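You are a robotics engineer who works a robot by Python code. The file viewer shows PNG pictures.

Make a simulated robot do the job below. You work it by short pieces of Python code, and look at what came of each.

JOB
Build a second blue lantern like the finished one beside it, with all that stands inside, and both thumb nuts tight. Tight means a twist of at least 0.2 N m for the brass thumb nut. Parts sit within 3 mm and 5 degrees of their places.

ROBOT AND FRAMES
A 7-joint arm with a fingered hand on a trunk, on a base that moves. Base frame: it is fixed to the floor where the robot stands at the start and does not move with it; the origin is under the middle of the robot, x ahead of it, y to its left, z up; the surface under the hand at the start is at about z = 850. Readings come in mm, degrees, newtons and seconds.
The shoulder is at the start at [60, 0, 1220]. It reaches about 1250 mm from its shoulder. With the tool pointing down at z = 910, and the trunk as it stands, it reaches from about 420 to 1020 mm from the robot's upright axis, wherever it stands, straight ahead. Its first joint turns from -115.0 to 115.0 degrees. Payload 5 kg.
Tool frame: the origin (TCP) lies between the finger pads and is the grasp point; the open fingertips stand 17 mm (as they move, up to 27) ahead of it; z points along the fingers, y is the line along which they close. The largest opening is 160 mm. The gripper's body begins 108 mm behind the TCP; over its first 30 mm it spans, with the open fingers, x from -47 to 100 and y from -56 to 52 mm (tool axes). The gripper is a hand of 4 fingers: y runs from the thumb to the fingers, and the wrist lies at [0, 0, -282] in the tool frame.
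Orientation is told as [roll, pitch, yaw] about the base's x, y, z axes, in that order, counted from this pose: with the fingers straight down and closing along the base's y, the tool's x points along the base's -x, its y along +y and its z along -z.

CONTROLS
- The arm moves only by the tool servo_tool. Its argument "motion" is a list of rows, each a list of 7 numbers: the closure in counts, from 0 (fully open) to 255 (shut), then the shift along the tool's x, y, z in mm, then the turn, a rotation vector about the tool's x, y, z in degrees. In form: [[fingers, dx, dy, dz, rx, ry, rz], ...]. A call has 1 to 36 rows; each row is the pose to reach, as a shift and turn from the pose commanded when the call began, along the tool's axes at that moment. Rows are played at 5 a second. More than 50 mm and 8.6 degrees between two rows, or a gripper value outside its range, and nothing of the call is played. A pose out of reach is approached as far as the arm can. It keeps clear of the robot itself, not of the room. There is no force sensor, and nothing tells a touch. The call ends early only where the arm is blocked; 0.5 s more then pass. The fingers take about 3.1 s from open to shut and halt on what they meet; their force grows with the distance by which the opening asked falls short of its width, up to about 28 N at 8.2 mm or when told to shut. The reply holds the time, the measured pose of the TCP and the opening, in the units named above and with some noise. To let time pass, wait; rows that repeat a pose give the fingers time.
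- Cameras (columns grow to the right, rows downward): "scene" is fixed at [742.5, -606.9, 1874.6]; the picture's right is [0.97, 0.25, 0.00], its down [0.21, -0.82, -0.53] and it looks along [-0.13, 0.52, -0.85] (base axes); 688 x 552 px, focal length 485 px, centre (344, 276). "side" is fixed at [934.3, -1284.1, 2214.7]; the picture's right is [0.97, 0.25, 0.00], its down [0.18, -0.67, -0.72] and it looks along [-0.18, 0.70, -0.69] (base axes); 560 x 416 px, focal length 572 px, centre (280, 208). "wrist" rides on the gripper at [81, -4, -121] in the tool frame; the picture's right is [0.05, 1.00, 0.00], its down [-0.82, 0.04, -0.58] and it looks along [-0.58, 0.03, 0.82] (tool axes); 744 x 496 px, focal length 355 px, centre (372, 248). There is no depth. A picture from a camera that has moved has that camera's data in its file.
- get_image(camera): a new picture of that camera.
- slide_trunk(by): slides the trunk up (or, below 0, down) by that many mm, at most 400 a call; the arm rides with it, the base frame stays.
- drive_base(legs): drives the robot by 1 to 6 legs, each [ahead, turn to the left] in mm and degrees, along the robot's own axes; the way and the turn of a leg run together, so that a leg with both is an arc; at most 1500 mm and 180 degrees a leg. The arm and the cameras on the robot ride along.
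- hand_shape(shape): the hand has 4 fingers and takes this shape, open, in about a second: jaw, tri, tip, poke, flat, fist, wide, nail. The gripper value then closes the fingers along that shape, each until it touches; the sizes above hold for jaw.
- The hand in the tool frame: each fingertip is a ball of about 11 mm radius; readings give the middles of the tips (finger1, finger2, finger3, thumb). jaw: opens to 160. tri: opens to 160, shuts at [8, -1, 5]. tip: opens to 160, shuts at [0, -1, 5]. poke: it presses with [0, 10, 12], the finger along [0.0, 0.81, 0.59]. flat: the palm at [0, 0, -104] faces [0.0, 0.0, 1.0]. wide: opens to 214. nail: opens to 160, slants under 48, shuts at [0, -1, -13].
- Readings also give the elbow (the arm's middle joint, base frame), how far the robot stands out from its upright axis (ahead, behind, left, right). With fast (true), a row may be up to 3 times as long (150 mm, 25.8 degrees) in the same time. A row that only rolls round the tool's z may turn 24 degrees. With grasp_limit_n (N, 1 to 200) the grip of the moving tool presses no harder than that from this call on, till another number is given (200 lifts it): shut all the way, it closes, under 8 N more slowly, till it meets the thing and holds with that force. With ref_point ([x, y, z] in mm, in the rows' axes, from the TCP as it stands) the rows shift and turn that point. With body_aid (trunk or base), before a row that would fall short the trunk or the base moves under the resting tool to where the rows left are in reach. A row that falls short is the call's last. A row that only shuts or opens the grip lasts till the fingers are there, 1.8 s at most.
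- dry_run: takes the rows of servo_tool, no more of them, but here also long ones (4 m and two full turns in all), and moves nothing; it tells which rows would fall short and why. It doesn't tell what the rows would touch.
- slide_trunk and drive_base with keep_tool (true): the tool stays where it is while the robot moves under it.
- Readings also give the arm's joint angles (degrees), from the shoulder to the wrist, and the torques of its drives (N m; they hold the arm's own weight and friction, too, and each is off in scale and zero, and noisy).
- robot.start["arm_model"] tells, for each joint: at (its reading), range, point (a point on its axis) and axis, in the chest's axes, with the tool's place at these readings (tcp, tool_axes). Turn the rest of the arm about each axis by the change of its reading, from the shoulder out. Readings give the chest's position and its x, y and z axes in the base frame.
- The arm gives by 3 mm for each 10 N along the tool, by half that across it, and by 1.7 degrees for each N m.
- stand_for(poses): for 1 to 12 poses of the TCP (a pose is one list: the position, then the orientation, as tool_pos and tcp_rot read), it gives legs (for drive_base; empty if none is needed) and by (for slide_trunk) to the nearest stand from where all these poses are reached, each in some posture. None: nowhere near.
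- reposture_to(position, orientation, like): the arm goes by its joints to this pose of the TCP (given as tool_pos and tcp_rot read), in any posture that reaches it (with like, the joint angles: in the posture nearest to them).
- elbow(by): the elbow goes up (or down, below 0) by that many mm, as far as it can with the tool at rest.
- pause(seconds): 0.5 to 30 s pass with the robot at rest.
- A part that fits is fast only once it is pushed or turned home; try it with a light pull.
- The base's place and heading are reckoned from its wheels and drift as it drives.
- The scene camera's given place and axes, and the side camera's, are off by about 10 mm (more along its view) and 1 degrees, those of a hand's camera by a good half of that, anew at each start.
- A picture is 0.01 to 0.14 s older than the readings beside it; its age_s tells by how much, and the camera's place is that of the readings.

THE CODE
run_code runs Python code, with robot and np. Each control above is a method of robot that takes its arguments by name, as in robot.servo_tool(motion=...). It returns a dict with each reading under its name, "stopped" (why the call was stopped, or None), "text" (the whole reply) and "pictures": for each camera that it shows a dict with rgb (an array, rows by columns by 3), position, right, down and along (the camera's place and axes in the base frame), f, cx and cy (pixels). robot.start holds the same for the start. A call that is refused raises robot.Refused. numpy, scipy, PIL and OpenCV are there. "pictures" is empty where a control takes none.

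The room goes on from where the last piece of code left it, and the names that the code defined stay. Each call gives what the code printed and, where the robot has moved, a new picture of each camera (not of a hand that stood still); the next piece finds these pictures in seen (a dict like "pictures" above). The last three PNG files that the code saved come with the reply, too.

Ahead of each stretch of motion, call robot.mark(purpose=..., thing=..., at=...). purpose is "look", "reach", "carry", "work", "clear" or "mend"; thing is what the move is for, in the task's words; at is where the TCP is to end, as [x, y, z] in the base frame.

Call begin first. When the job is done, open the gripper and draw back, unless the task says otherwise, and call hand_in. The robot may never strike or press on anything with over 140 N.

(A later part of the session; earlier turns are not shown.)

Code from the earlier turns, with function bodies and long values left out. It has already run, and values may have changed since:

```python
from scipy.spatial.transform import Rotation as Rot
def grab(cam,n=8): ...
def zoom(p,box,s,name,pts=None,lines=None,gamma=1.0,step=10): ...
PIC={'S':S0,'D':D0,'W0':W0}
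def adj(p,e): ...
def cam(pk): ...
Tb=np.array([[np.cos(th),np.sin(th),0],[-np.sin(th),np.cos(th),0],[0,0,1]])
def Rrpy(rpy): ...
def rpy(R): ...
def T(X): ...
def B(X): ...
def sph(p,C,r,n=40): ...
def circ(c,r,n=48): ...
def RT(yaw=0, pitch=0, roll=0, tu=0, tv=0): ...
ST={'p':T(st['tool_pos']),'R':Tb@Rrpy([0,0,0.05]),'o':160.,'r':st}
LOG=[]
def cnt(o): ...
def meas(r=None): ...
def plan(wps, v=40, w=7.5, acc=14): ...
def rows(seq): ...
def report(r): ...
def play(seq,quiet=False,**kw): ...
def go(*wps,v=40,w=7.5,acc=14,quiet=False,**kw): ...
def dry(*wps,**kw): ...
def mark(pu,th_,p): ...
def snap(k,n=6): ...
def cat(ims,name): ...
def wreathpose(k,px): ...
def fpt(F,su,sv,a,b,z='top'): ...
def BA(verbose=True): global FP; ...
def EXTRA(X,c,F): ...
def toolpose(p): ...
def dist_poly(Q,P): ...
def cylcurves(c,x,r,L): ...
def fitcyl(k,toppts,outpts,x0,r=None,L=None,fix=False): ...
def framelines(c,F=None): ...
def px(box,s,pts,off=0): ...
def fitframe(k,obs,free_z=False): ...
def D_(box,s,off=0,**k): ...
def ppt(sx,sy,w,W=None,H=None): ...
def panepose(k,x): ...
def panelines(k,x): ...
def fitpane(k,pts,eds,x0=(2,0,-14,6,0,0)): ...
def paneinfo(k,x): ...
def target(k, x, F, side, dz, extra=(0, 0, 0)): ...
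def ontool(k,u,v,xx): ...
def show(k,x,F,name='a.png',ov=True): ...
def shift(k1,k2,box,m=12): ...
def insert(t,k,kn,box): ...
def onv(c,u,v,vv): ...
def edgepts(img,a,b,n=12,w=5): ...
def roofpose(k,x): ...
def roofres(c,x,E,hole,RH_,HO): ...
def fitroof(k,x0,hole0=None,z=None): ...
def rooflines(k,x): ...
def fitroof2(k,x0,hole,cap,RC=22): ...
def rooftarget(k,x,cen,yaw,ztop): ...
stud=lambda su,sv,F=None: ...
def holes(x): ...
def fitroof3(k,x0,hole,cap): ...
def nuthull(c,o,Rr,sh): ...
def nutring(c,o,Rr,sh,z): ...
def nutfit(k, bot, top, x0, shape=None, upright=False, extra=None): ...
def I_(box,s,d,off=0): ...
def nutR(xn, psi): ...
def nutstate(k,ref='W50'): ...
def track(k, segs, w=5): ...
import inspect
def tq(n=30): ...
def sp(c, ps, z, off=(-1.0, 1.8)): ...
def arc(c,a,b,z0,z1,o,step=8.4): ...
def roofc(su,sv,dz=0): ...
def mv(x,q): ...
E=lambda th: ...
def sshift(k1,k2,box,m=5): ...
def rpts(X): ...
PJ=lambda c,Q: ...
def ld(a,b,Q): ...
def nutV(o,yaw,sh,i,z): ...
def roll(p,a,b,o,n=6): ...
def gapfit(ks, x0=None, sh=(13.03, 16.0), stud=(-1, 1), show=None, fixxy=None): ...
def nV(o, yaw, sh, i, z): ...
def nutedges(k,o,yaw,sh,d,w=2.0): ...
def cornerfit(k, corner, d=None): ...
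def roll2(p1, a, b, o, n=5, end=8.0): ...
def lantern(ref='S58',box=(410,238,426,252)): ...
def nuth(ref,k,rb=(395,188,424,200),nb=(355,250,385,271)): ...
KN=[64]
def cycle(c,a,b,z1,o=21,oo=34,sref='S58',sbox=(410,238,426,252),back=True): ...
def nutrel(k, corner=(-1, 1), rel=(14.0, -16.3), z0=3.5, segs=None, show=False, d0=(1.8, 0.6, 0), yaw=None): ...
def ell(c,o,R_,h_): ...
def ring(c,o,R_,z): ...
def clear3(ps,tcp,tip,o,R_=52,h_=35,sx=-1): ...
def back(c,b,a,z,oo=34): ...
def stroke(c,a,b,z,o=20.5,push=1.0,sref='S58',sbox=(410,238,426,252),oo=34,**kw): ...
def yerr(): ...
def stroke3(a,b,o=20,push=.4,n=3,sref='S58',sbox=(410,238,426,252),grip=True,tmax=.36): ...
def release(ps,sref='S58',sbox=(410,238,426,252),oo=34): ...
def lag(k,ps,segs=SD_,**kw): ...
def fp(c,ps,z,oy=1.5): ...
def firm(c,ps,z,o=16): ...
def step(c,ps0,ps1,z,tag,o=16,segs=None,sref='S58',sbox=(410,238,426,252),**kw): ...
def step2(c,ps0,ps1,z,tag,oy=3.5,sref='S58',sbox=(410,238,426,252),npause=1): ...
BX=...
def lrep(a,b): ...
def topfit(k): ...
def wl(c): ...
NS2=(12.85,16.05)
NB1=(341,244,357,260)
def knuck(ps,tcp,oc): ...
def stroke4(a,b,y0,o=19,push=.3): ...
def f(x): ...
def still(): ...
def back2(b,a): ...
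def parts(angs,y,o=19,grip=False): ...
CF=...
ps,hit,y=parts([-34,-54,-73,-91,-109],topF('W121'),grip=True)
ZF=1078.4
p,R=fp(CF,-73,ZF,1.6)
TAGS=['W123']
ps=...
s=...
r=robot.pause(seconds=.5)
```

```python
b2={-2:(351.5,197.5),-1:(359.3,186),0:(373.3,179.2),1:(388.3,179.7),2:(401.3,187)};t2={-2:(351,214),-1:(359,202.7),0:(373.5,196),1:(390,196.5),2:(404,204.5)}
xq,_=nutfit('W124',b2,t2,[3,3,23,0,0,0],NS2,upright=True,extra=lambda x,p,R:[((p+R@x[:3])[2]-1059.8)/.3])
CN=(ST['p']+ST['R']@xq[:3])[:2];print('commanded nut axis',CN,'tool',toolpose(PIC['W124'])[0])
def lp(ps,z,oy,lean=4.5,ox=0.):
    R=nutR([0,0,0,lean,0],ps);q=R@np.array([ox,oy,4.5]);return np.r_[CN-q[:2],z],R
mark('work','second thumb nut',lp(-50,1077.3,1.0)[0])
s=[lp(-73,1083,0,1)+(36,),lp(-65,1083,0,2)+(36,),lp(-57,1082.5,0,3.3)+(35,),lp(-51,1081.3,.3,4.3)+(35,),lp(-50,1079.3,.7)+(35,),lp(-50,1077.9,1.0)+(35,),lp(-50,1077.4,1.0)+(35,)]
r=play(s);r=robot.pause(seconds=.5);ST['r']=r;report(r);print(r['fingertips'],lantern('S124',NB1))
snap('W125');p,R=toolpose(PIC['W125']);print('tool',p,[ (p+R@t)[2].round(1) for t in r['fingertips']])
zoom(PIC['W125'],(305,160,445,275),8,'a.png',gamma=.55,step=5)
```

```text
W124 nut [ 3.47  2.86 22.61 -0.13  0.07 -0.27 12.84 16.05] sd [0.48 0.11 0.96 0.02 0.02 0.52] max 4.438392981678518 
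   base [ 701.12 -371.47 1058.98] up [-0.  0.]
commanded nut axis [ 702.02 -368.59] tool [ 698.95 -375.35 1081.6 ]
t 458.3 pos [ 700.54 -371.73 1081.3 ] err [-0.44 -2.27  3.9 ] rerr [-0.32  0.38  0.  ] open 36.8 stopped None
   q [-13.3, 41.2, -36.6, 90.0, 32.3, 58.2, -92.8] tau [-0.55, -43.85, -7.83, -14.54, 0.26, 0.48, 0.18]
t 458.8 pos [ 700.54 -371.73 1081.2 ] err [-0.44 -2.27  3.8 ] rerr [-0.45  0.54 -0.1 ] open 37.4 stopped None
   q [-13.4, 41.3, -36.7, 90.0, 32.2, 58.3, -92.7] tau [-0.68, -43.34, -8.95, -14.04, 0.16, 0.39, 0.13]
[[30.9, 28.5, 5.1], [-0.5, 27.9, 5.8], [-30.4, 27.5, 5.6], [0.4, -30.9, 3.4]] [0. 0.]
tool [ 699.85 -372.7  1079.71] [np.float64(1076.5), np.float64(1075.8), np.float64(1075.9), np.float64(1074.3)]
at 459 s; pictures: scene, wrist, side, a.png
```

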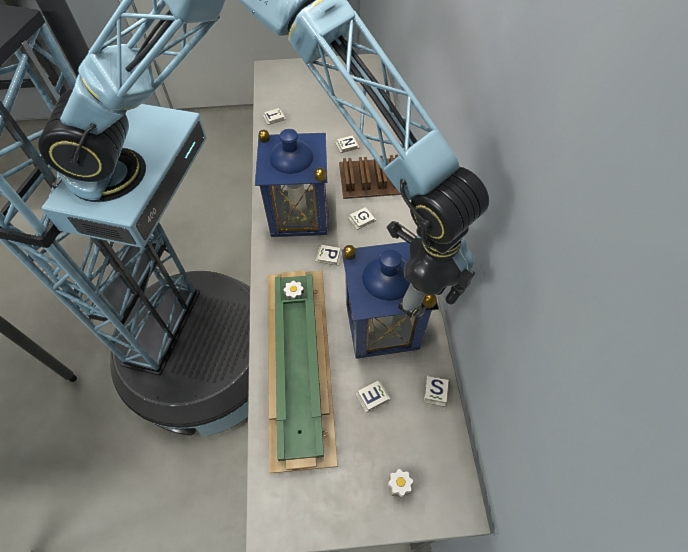

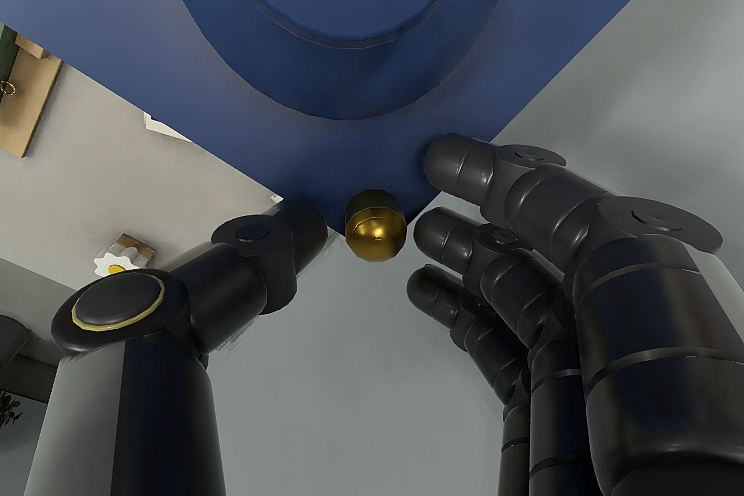

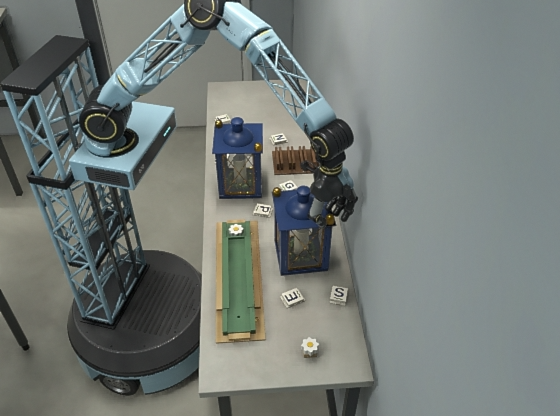

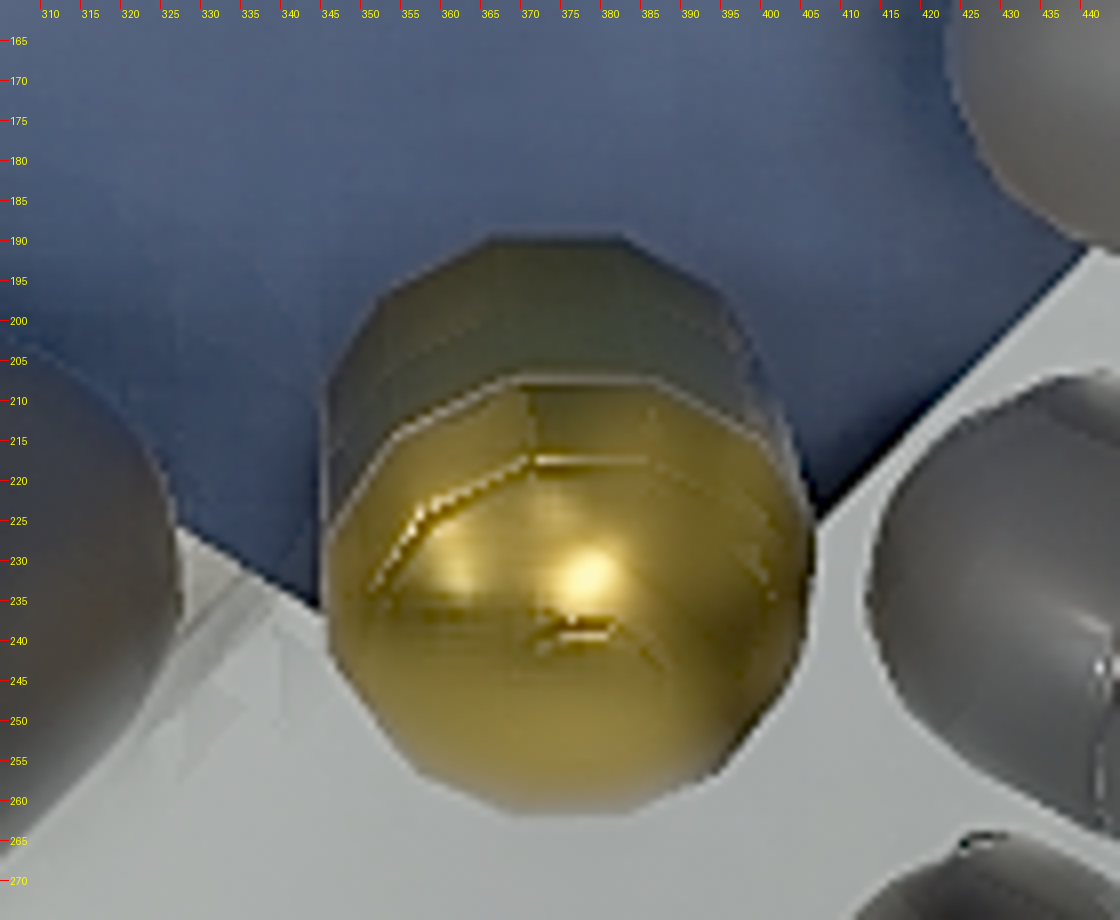

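```python
for d,r_ in LOG:
    if 286.5<r_['time']<303:
        e=Rot.from_matrix(d['R'].T@Tb@Rrpy(r_['tcp_rot'])).as_rotvec(degrees=True);print(r_['time'],d['o'],'err',d['R'].T@(T(r_['tool_pos'])-d['p']),'rot(tool)',e,r_['joint torques'])
print()
r=play([lp(-50,1079,1.2)+(35,),lp(-50,1080.1,1.4)+(35,),lp(-50,1080.1,1.4)+(35,)]);r=robot.pause(seconds=.5);ST['r']=r;report(r);snap('W126')
print(toolpose(PIC['W126'])[0],sshift('W125','W126',(352,185,402,226),8),lantern('S124',NB1))
```

```text
287.5 16 err [ 0.84 -1.81 -0.9 ] rot(tool) [-0.4 -0.1  0.3] [0.21, -34.05, -3.28, -13.05, 0.05, 1.6, 0.13]
289.4 16 err [ 0.6  -1.35 -0.8 ] rot(tool) [ 0.   0.  -0.2] [0.2, -33.2, -4.12, -12.98, -0.5, 1.17, 0.17]
290.6 16 err [ 0.14 -0.87 -0.9 ] rot(tool) [ 0.3 -0.1 -0.3] [0.57, -32.33, -6.69, -12.14, -0.43, 1.61, 0.26]
291.8 16 err [ 0.37 -0.66 -1.3 ] rot(tool) [ 0.1 -0.1 -0.1] [1.23, -34.22, -5.5, -14.02, -0.17, 0.85, 0.19]
293.2 16 err [-0.01 -2.75 -1.9 ] rot(tool) [ 0.1 -0.2 -0.4] [1.94, -32.15, -6.23, -12.89, -0.23, 0.63, 0.17]
294.4 0 err [-0.51 -2.35 -0.2 ] rot(tool) [-0.  -0.2 -0.3] [-0.4, -35.09, -4.7, -13.32, 0.13, 1.74, 0.23]
296.1 0 err [-0.43 -2.84 -0.5 ] rot(tool) [-0.  -0.1 -0. ] [1.46, -33.43, -6.9, -13.15, -0.65, 1.53, 0.22]
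297.4 0 err [ 0.42 -1.88 -0.5 ] rot(tool) [-0.2 -0.1 -0.3] [1.73, -34.16, -5.56, -13.38, -0.09, 0.94, 0.41]
298.5 0 err [ 0.5  -1.61  0.1 ] rot(tool) [-0.8  0.4 -0.7] [0.58, -31.75, -5.86, -15.49, 0.35, -0.92, 0.49]
302.4 44 err [-0.97 -1.84 -0.6 ] rot(tool) [0.1 0.  0.1] [1.34, -34.12, -6.4, -15.56, -0.25, 0.37, 0.01]

t 459.5 pos [ 700.61 -371.22 1081.6 ] err [-0.06 -1.51  1.5 ] rerr [-0.04  0.36 -0.1 ] open 36.8 stopped None
   q [-13.3, 41.1, -36.6, 90.1, 32.3, 58.2, -92.7] tau [1.38, -45.87, -8.81, -15.78, 0.0, 0.42, 0.24]
t 460.0 pos [ 700.61 -371.22 1081.7 ] err [-0.06 -1.51  1.6 ] rerr [-0.19  0.23 -0.  ] open 36.8 stopped None
   q [-13.3, 41.1, -36.5, 90.1, 32.4, 58.2, -92.8] tau [1.25, -45.65, -8.98, -15.63, -0.1, 0.45, 0.14]
[ 700.52 -372.38 1082.1 ] (np.float64(-0.875), np.float64(0.125), 0.965) [0. 0.]
at 460 s; pictures: scene, wrist, side
```

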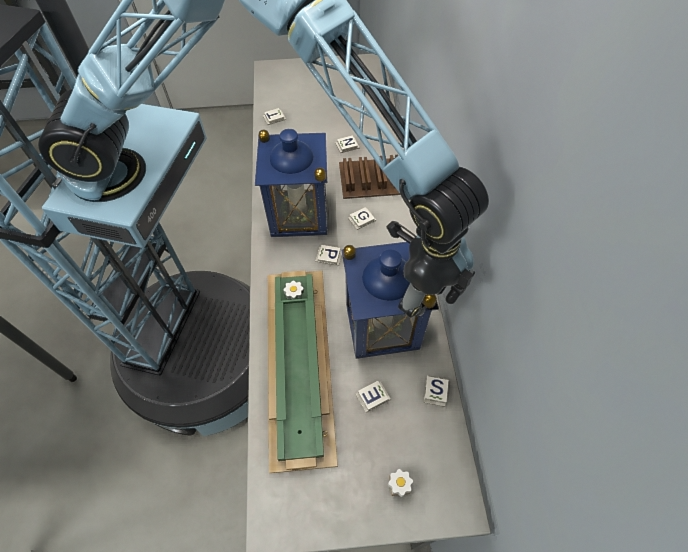

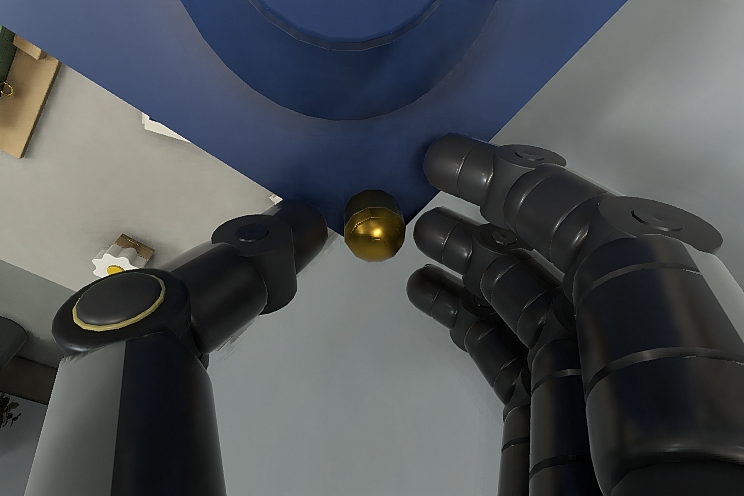

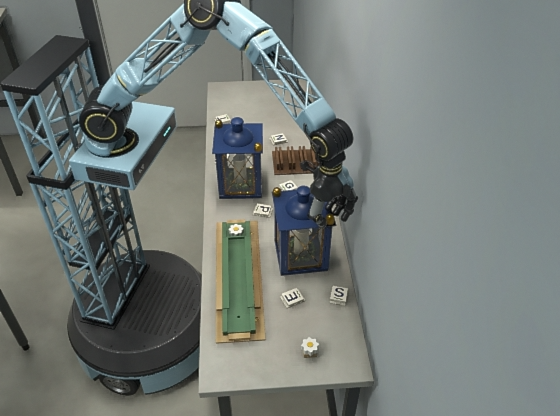

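```python
def rep(tag):
    r=ST['r'];e=Rot.from_matrix(ST['R'].T@meas()[1]).as_rotvec(degrees=True);f=r['fingertips'];snap(tag,3);TAGS.append(tag)
    print(tag,'tau7',r['joint torques'][6],'tau2',r['joint torques'][1],'tau6',r['joint torques'][5],'err',(meas()[0]-ST['p']).round(1),'rot',e.round(1),f[1],f[3],'d %.1f'%(f[1][1]-f[3][1]),'base',lantern('S124',(349,350,363,364)),'top',lantern('S124',NB1));return r
TAGS=[]
play([lp(-50,1081.0,1.4,3.2)+(35,),lp(-50,1080.4,1.4,2.5)+(35,),lp(-50,1080.4,1.4,2.5)+(16,)],quiet=True);rep('W127')
play([lp(a,z,1.6,2.5)+(16,) for a,z in((-53,1080),(-57,1079.6),(-61,1079.3))],quiet=True);rep('W128')
cat([zoom(PIC[q],(340,178,420,272),6,None,gamma=.55) for q in TAGS],'a.png');print([topF(q) for q in TAGS])
```

```text
W127 tau7 0.16 tau2 -49.47 tau6 0.32 err [-2.6 -4.3  0.3] rot [-0.3  0.2  0.2] [0.3, 23.4, 6.9] [-0.2, -19.3, 3.0] d 42.7 base [0. 0.] top [0. 0.]
W128 tau7 0.17 tau2 -45.52 tau6 0.87 err [-0.3 -2.5  2. ] rot [-0.1 -0.1 -0.2] [0.3, 23.4, 6.9] [0.0, -20.4, 4.3] d 43.8 base [0. 0.] top [0. 0.]
[np.float64(10.5), np.float64(1.5)]
at 463 s; pictures: scene, wrist, side, a.png
```

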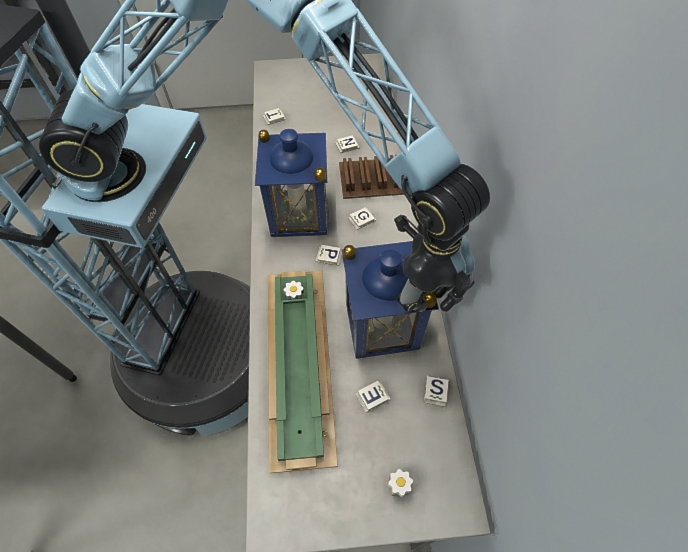

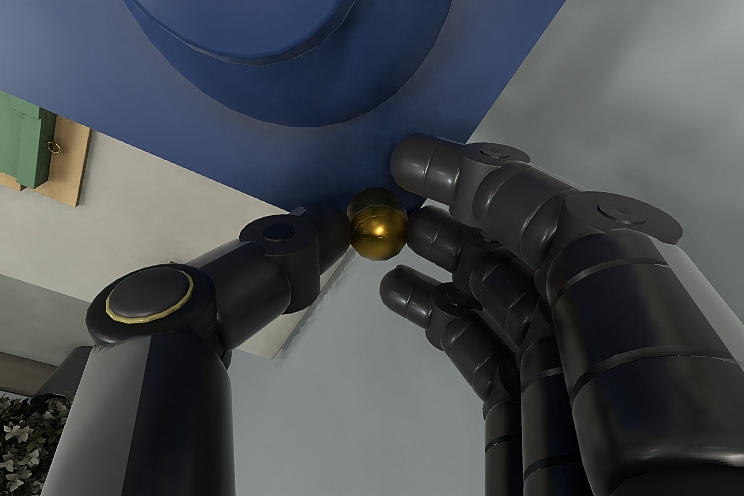

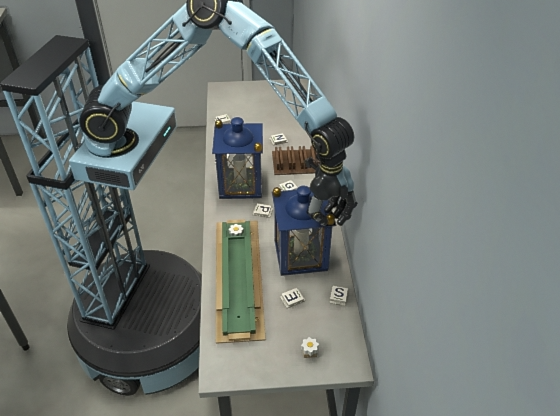

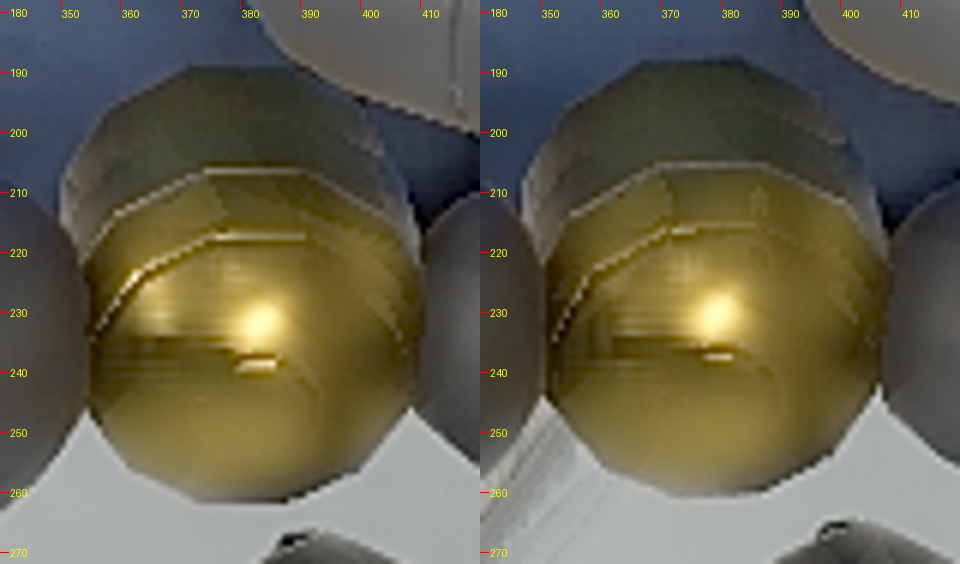

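```python
ps=-61;y=topF('W128')
for j,q in enumerate((-72,-83,-94)):
    r=play([lp(a,1079.3,1.6,2.5)+(16,) for a in np.linspace(ps,q,4)[1:]],quiet=True);rep('W129s%d'%j);y1=topF(TAGS[-1]);adv=(y-y1+4)%30-4;print('    nut advanced',adv);y=y1;ps=q
    if adv<4 or r['joint torques'][6]>.45 or r['fingertips'][1][1]-r['fingertips'][3][1]<39:break
cat([zoom(PIC[q],(340,178,420,272),4,None,gamma=.55) for q in TAGS[1:]],'a.png')
```

```text
W129s0 tau7 0.19 tau2 -45.52 tau6 0.28 err [-1.1 -1.7  0.9] rot [ 0.1  0.  -0.3] [0.2, 22.7, 7.5] [0.0, -21.6, 4.1] d 44.3 base [0. 0.] top [0. 0.]
    nut advanced 2.5
at 464 s; pictures: scene, wrist, side, a.png
```

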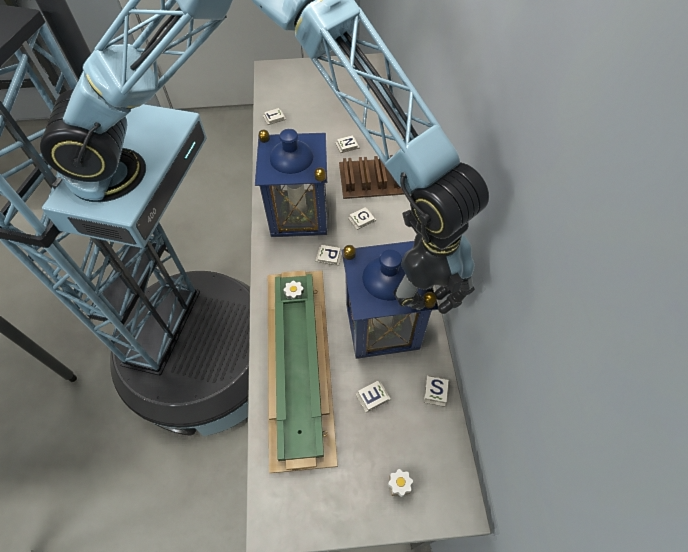

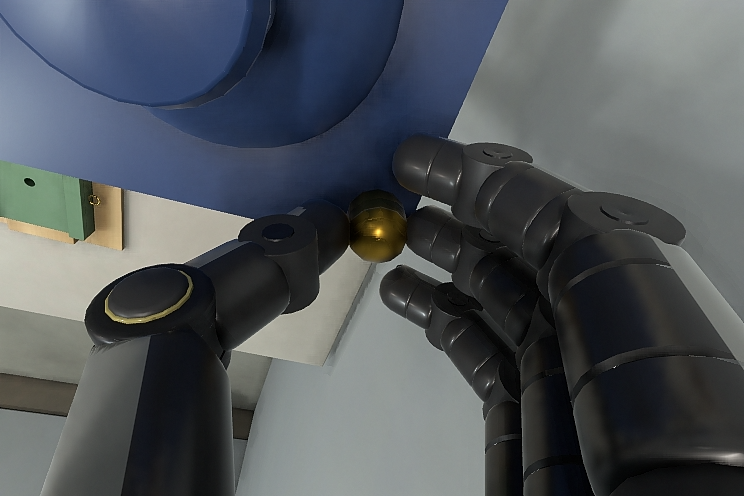

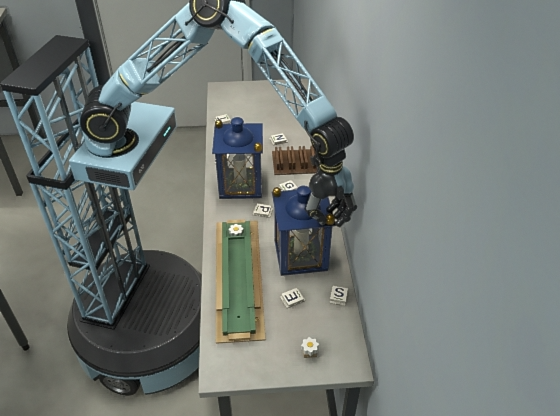

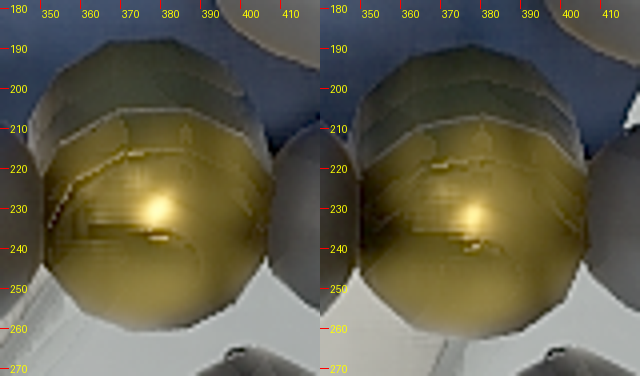

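```python
TAGS=[]
play([lp(-72,1079.1,2.2,2.5)+(10,),lp(-72,1079.1,2.2,2.5)+(0,)],quiet=True);r=rep('W130')
ps=-72
def okg(r):return r['fingertips'][1][1]-r['fingertips'][3][1]>38.5
if okg(r):
  for j,q in enumerate((-77,-82,-87,-92)):
    play([lp(a,1079.0,3.4 if j==0 else 3.8,2.5)+(0,) for a in np.linspace(ps,q,3)[1:]],quiet=True);ps=q;t1=ST['r']['joint torques'][6];ST['r']=robot.pause(seconds=.5);r=rep('W130s%d'%j);print('    first reading',t1)
    if (t1+r['joint torques'][6])/2>.52 or not okg(r) or np.abs(lantern('S124',(349,350,363,364))).max()>.6:break
print([topF(q) for q in TAGS]);cat([zoom(PIC[q],(345,178,422,272),4,None,gamma=.5) for q in TAGS],'a.png')
```

```text
W130 tau7 0.17 tau2 -46.8 tau6 -0.25 err [-2.7 -3.4 -0.1] rot [-0.1  0.1 -0.3] [-0.2, 25.0, 6.9] [0.4, -17.9, 3.2] d 42.9 base [0. 0.] top [0. 0.]
W130s0 tau7 0.2 tau2 -45.42 tau6 0.29 err [-2.1 -0.9  0.1] rot [-0.3  0.1 -0.5] [-0.2, 25.0, 6.9] [0.4, -17.9, 3.2] d 42.9 base [0. 0.] top [0. 0.]
    first reading 0.11
W130s1 tau7 0.3 tau2 -44.78 tau6 0.18 err [-2.1 -0.9  0.2] rot [-0.3  0.1 -0.2] [-0.2, 25.0, 6.9] [-0.4, -17.4, 2.9] d 42.4 base [0. 0.] top [0. 0.]
    first reading 0.26
W130s2 tau7 0.25 tau2 -46.21 tau6 0.41 err [-1.6 -1.7 -0.6] rot [ 0.   0.4 -0.3] [-0.2, 25.0, 6.9] [-0.4, -17.4, 2.9] d 42.4 base [0. 0.] top [0. 0.]
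    first reading 0.22
W130s3 tau7 0.23 tau2 -46.08 tau6 0.29 err [-1.7 -1.6 -0.7] rot [-0.  -0.2 -0.4] [-0.2, 25.0, 6.9] [-0.4, -17.4, 2.9] d 42.4 base [0. 0.] top [0. 0.]
    first reading 0.21
[np.float64(0.0), np.float64(26.5), np.float64(27.5), np.float64(24.0), np.float64(18.5)]
at 470 s; pictures: scene, wrist, side, a.png
```

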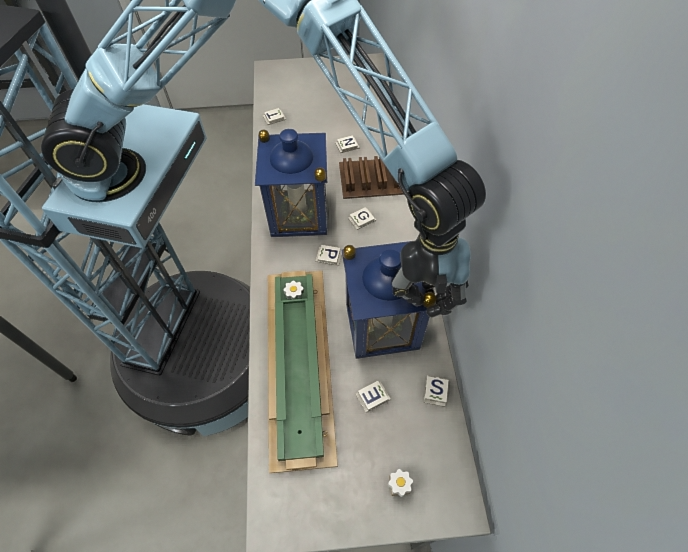

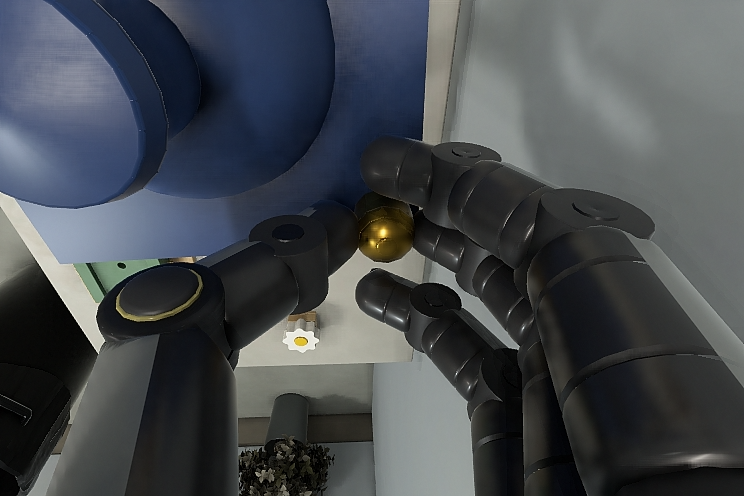

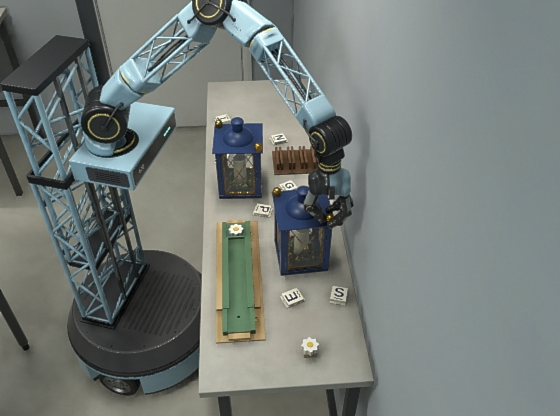

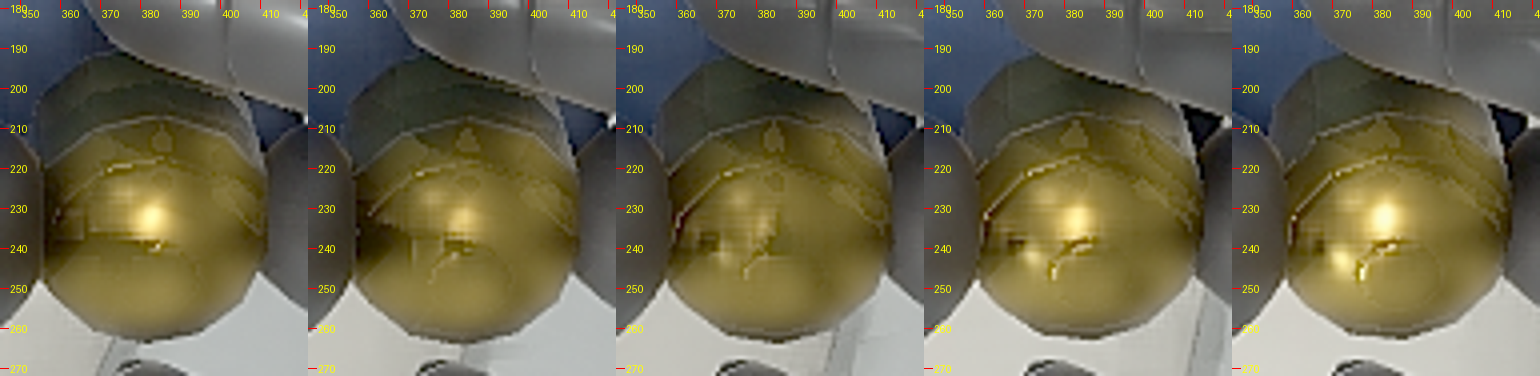

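```python
TAGS=[TAGS[-1]]
for j,q in enumerate((-98,-104)):
    play([lp(a,1079.0,3.8,2.5)+(0,) for a in np.linspace(ps,q,3)[1:]],quiet=True);ps=q;t1=ST['r']['joint torques'][6];ST['r']=robot.pause(seconds=.5);r=rep('W131s%d'%j);print('    first reading',t1)
    if (t1+r['joint torques'][6])/2>.52 or not okg(r) or np.abs(lantern('S124',(349,350,363,364))).max()>.6:break
print([topF(q) for q in TAGS]);cat([zoom(PIC[q],(345,178,422,272),6,None,gamma=.5) for q in TAGS],'a.png')
```

```text
W131s0 tau7 0.01 tau2 -45.92 tau6 -0.79 err [-2.6 -1.3  1.9] rot [ 0.1 -0.2  0.2] [0.4, 25.0, 7.8] [0.2, -10.6, 1.9] d 35.6 base [0.62 0.12] top [0.   0.25]
    first reading 0.01
[np.float64(18.5), np.float64(13.0)]
at 471 s; pictures: scene, wrist, side, a.png
```

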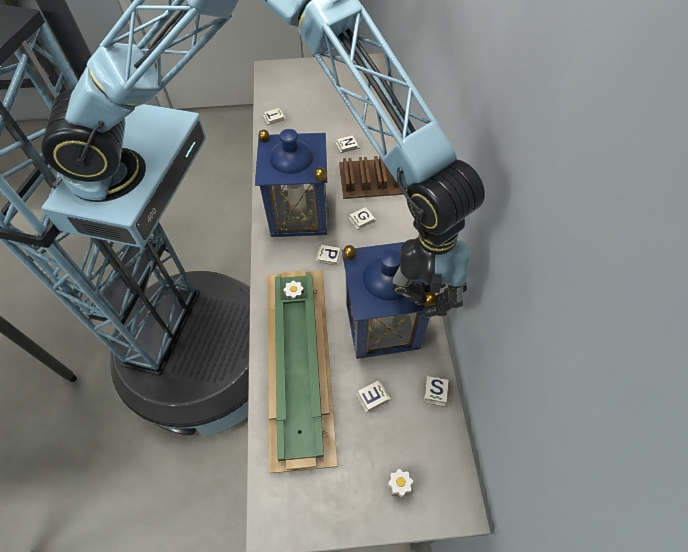

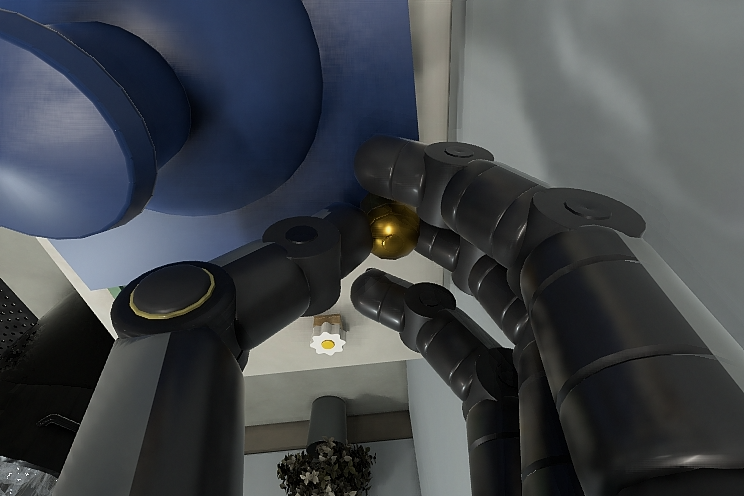

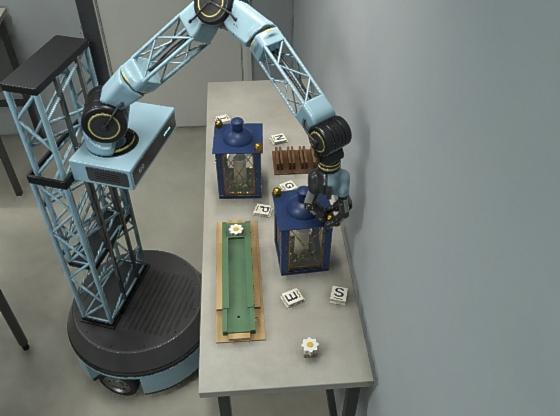

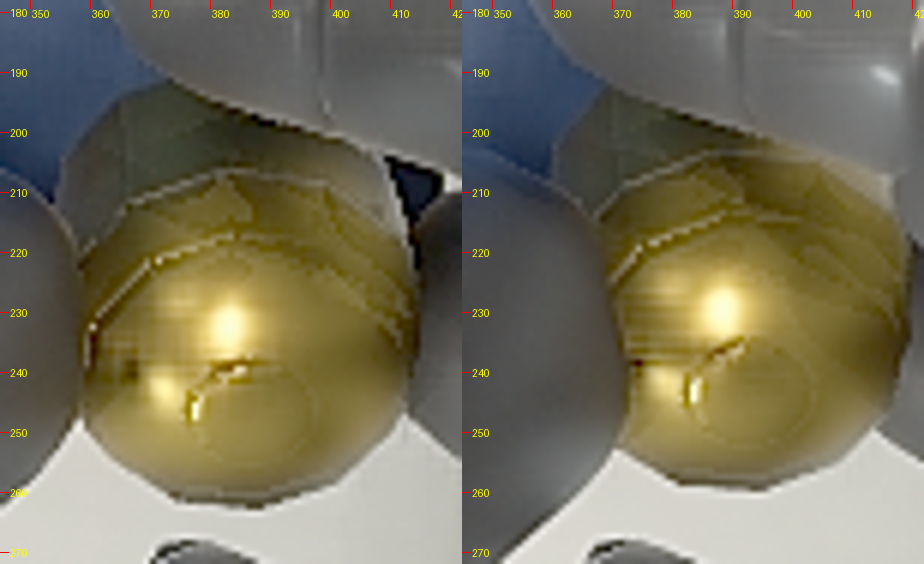

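```python
mark('work','second thumb nut',lp(-98,1082.5,0,0)[0])
s=[lp(-98,z,oy,le)+(o,) for oy,z,le,o in((3.8,1079.8,2.5,6),(3.3,1080.6,2.5,12),(2.5,1081.2,2.2,17),(1.7,1081.6,1.8,21),(1.0,1082,1.2,25),(.4,1082.5,.6,30))];s.append(s[-1][:2]+(36,))
r=play(s);print(r['fingertips']);snap('W132');PIC['S132']=grab('scene',10)
for n,bx in dict(nut1=NB1,baseNR=(349,350,363,364),baseFR=(412,343,424,356),knob=(378,248,396,268)).items():print(n,sshift('S124','S132',bx))
print('yaw',topF('W132'))
D=[]
for d,r_ in LOG:
    if r_['time']>158:
        e=Rot.from_matrix(d['R'].T@Tb@Rrpy(r_['tcp_rot'])).as_rotvec(degrees=True);D.append((r_['time'],d['o'],r_['joint torques'][6],-e[2]))
D=np.array(D);m=D[:,1]>30;print('open: tau7',np.median(D[m,2]),D[m,2].std(),'yaw',np.median(D[m,3]))
print(D[(np.abs(D[:,2]-.13)>.13)|(np.abs(D[:,3]+.1)>.35)])
for d,r_ in LOG:
    if d['o']<17 and r_['time']>280:print(r_['time'],d['o'],r_['opening'],r_['fingertips'])
zoom(PIC['W132'],(305,160,445,275),8,'a.png',gamma=.55,step=5)
```

```text
t 473.5 pos [ 700.82 -369.71 1082.4 ] err [-0.76 -1.18 -0.1 ] rerr [ 0.31  0.06 -0.2 ] open 36.5 stopped None
   q [-21.3, 45.8, -48.5, 89.1, 37.9, 62.2, -47.5] tau [0.57, -47.6, -13.86, -15.75, -0.33, 0.4, 0.06]
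[[31.9, 28.7, 6.3], [0.2, 29.3, 6.6], [-30.3, 27.7, 5.7], [-0.3, -29.8, 4.0]]
nut1 (np.float64(0.0), np.float64(0.375), 0.969)
baseNR (np.float64(0.75), np.float64(0.25), 0.993)
baseFR (np.float64(0.5), np.float64(-0.25), 0.984)
knob (np.float64(0.5), np.float64(0.0), 0.992)
yaw 6.5
open: tau7 0.13 0.12456992560353794 yaw 0.09965070568689592
[[164.7   34.     0.    -0.69]
 [190.8   34.     0.11   0.4 ]
 [213.5   34.     0.2    0.3 ]
 [229.1   34.     0.15   0.4 ]
 [233.1   34.    -0.08   0.1 ]
 [237.1   20.5    0.27  -0.1 ]
 [256.4   34.     0.24   0.3 ]
 [290.6   16.     0.26   0.3 ]
 [293.2   16.     0.17   0.4 ]
 [294.4    0.     0.23   0.3 ]
 [297.4    0.     0.41   0.3 ]
 [298.5    0.     0.49   0.7 ]
 [348.9   34.     0.13   0.5 ]
 [354.3   34.     0.19   0.3 ]
 [359.6   34.     0.21   0.3 ]
 [363.6   34.    -0.01  -0.2 ]
 [380.6   34.     0.16   0.5 ]
 [386.1   34.     0.11   0.3 ]
 [397.2   34.     0.1    0.4 ]
 [404.9   19.     0.14  -0.5 ]
 [421.4   34.    -0.9   -1.3 ]
 [422.9   19.    -0.11   0.23]
 [426.9   19.     0.09   0.36]
 [464.4   16.     0.19   0.3 ]
 [465.2    0.     0.17   0.3 ]
 [465.9    0.     0.11   0.49]
 [468.3    0.     0.22   0.28]
 [469.5    0.     0.21   0.41]]
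287.5 16 20.2 [[30.1, 11.4, 2.8], [0.4, 26.3, 7.3], [-29.8, 11.1, 3.5], [-0.5, -19.1, 2.3]]
289.4 16 19.3 [[30.3, 13.6, 3.7], [-0.5, 24.0, 7.0], [-30.2, 12.0, 3.7], [-0.4, -20.3, 2.9]]
290.6 16 19.2 [[30.3, 13.6, 3.7], [0.3, 23.2, 6.5], [-30.5, 13.2, 4.0], [0.1, -20.9, 2.9]]
291.8 16 18.0 [[30.0, 14.8, 5.2], [0.3, 23.2, 6.5], [-30.3, 14.8, 5.3], [-0.3, -21.5, 3.9]]
293.2 16 18.2 [[30.5, 16.5, 4.8], [0.3, 23.2, 6.5], [-30.3, 14.8, 5.3], [-0.3, -21.5, 3.9]]
294.4 0 15.6 [[29.9, 5.8, 1.2], [0.6, 24.0, 7.2], [-29.5, 5.8, 1.2], [-0.2, -17.9, 2.7]]
296.1 0 14.8 [[29.8, 5.8, 0.8], [-0.7, 25.4, 6.6], [-29.8, 4.9, 1.3], [-0.2, -16.4, 2.8]]
297.4 0 14.0 [[29.8, 5.8, 0.8], [0.1, 26.0, 7.4], [-29.8, 4.9, 1.3], [-0.2, -16.4, 2.8]]
298.5 0 13.5 [[29.8, 5.8, 0.8], [0.1, 26.0, 7.4], [-29.9, 4.5, 1.7], [-0.2, -16.4, 2.8]]
451.6 0 15.9 [[29.9, 13.5, 4.5], [-0.1, 19.9, 7.0], [-30.2, 11.9, 4.1], [-0.7, -17.3, 2.3]]
453.0 0 9.9 [[29.8, 3.9, 2.2], [0.1, 23.6, 7.7], [-29.9, 1.6, 1.0], [-0.2, -9.8, -0.4]]
462.2 16 19.2 [[30.4, 11.2, 3.5], [0.3, 23.4, 6.9], [-30.3, 10.1, 3.5], [-0.2, -19.3, 3.0]]
463.4 16 18.4 [[29.0, 15.8, 5.4], [0.3, 23.4, 6.9], [-29.8, 15.2, 3.3], [0.0, -20.4, 4.3]]
464.4 16 19.2 [[29.0, 15.8, 5.4], [0.2, 22.7, 7.5], [-29.8, 15.2, 3.3], [0.0, -21.6, 4.1]]
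465.2 0 14.8 [[29.9, 5.5, 0.9], [-0.2, 25.0, 6.9], [-30.3, 4.5, 0.8], [0.4, -17.9, 3.2]]
465.9 0 14.3 [[30.6, 5.1, 1.0], [-0.2, 25.0, 6.9], [-30.3, 4.5, 0.8], [0.4, -17.9, 3.2]]
467.1 0 13.2 [[30.6, 5.1, 1.0], [-0.2, 25.0, 6.9], [-29.9, 4.2, 0.6], [-0.4, -17.4, 2.9]]
468.3 0 12.9 [[30.6, 5.1, 1.0], [-0.2, 25.0, 6.9], [-29.9, 4.2, 0.6], [-0.4, -17.4, 2.9]]
469.5 0 12.9 [[30.6, 5.1, 1.0], [-0.2, 25.0, 6.9], [-29.9, 4.2, 0.6], [-0.4, -17.4, 2.9]]
470.8 0 10.2 [[30.6, 5.1, 1.0], [0.3, 21.1, 6.7], [-29.9, 4.2, 0.6], [0.2, -13.3, 3.2]]
at 474 s; pictures: scene, wrist, side, a.png
```

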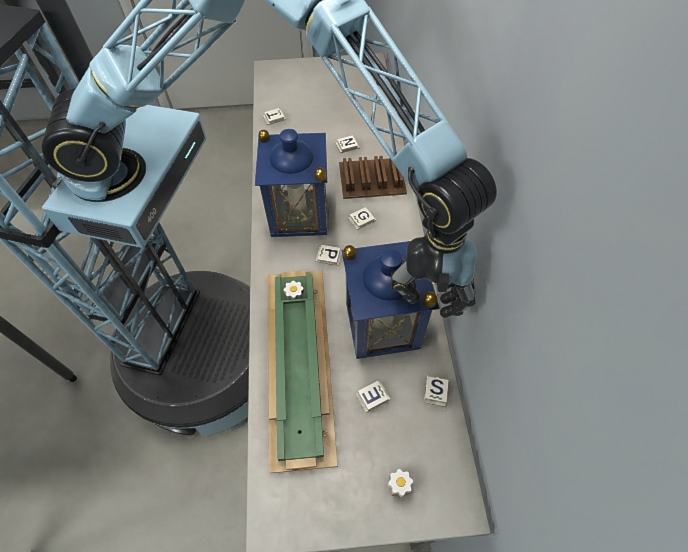

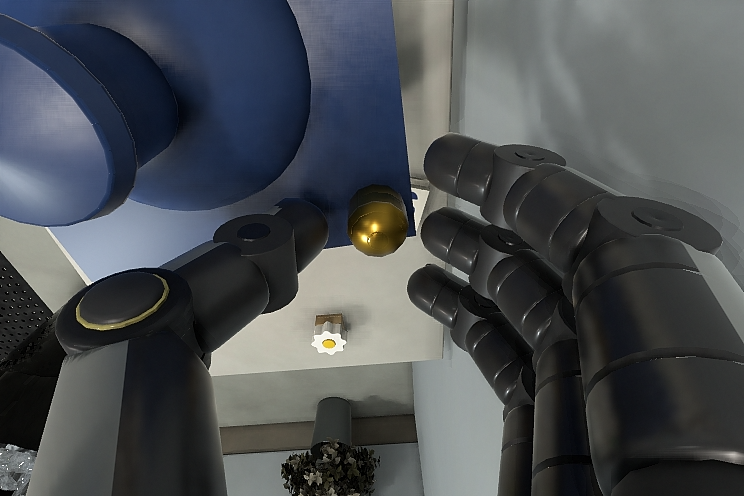

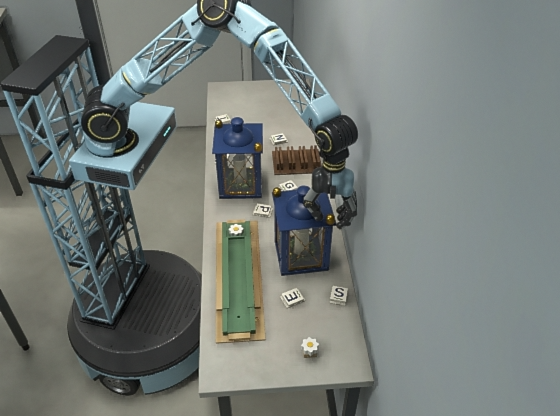

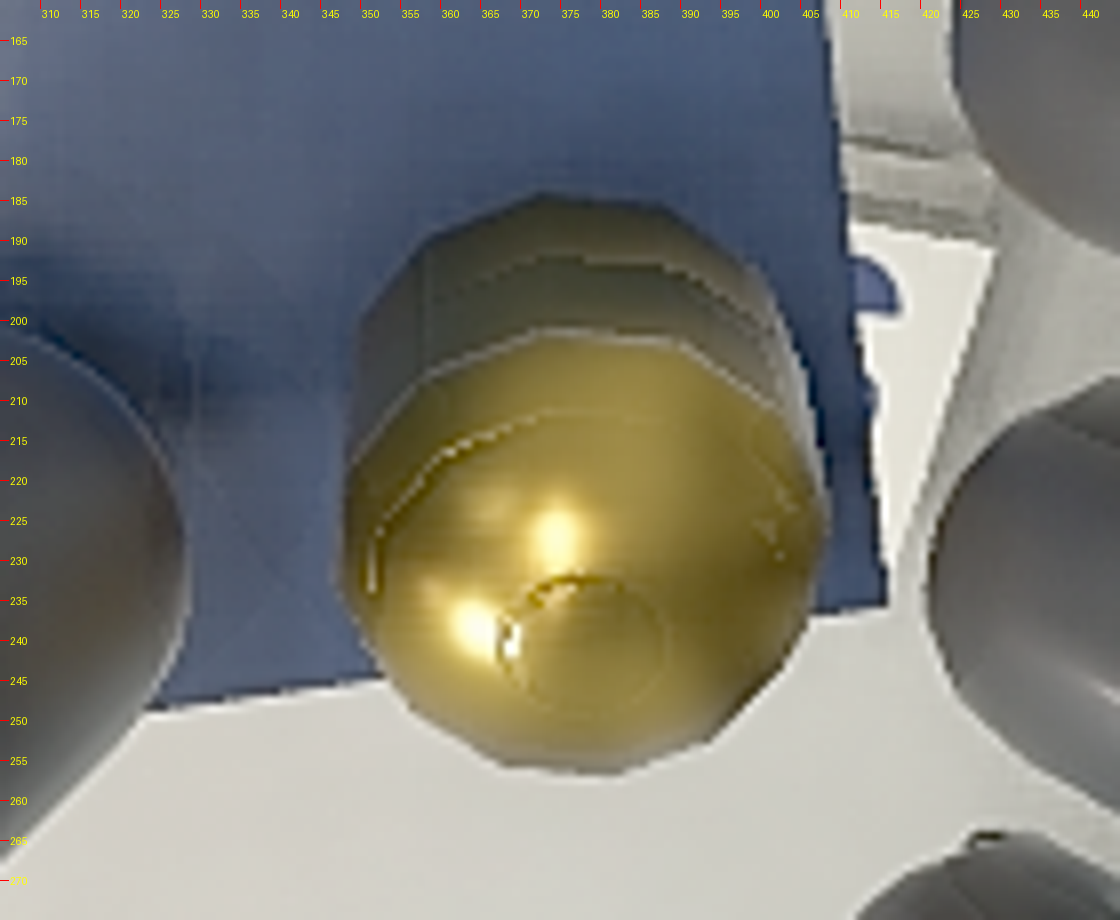

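```python
b2={-2:(350,200.5),-1:(358.3,190),0:(372.5,184.3),1:(387.8,185.8),2:(399.8,194.5)};t2={-1:(357.8,207.5),0:(372.8,201.2),1:(389.8,202.7),2:(402.5,211.7)}
xq,_=nutfit('W132',b2,t2,[2,2,20,0,0,4],NS2,upright=True,extra=lambda x,p,R:[(x[2]-20.4)/.15])
CN=(ST['p']+ST['R']@xq[:3])[:2];print('commanded nut axis',CN)
def tp(ps,z,ox=13.3,oy=0.,lean=1.5): return lp(ps,z,oy,lean,ox)
mark('work','second thumb nut',tp(-76,1079.8)[0])
s=[tp(-94,1083.5,5,1,.5)+(34,),tp(-87,1084,9,0,1)+(31,),tp(-80,1083.5,12.5)+(29,),tp(-76,1082)+(28,),tp(-76,1080.5)+(28,),tp(-76,1079.9)+(28,)]
r=play(s);r=robot.pause(seconds=.5);ST['r']=r;TAGS=[]
exec(inspect.getsource(rep).replace("'S124'","'S132'").replace("f[1],f[3],'d %.1f'%(f[1][1]-f[3][1])","f[0],f[1],f[3]"))
rep('W133')
zoom(PIC['W133'],(280,110,480,290),6,'a.png',gamma=.55,step=10)
```

```text
W132 nut [ 1.88  1.58 20.47  0.35 -0.27  4.38 12.84 16.05] sd [0.14 0.16 0.17 0.02 0.02 0.74] max 2.551690564459932 
   base [ 702.48 -369.01 1062.1 ] up [-0.  0.]
commanded nut axis [ 703.61 -366.91]
t 475.0 pos [ 704.96 -382.87 1079.8 ] err [-1.76 -3.03 -0.1 ] rerr [ 0.1   0.02 -0.1 ] open 27.8 stopped None
   q [-17.3, 44.7, -43.4, 87.8, 35.1, 60.6, -67.9] tau [1.42, -46.93, -12.21, -15.52, -0.27, 0.26, 0.21]
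W133 tau7 0.1 tau2 -48.55 tau6 0.32 err [-1.7 -3.2 -0.2] rot [-0.   0.1  0.1] [28.8, 24.6, 5.6] [0.1, 25.0, 6.9] [0.1, -27.4, 3.8] base [0. 0.] top [0. 0.]
at 476 s; pictures: scene, wrist, side, a.png
```

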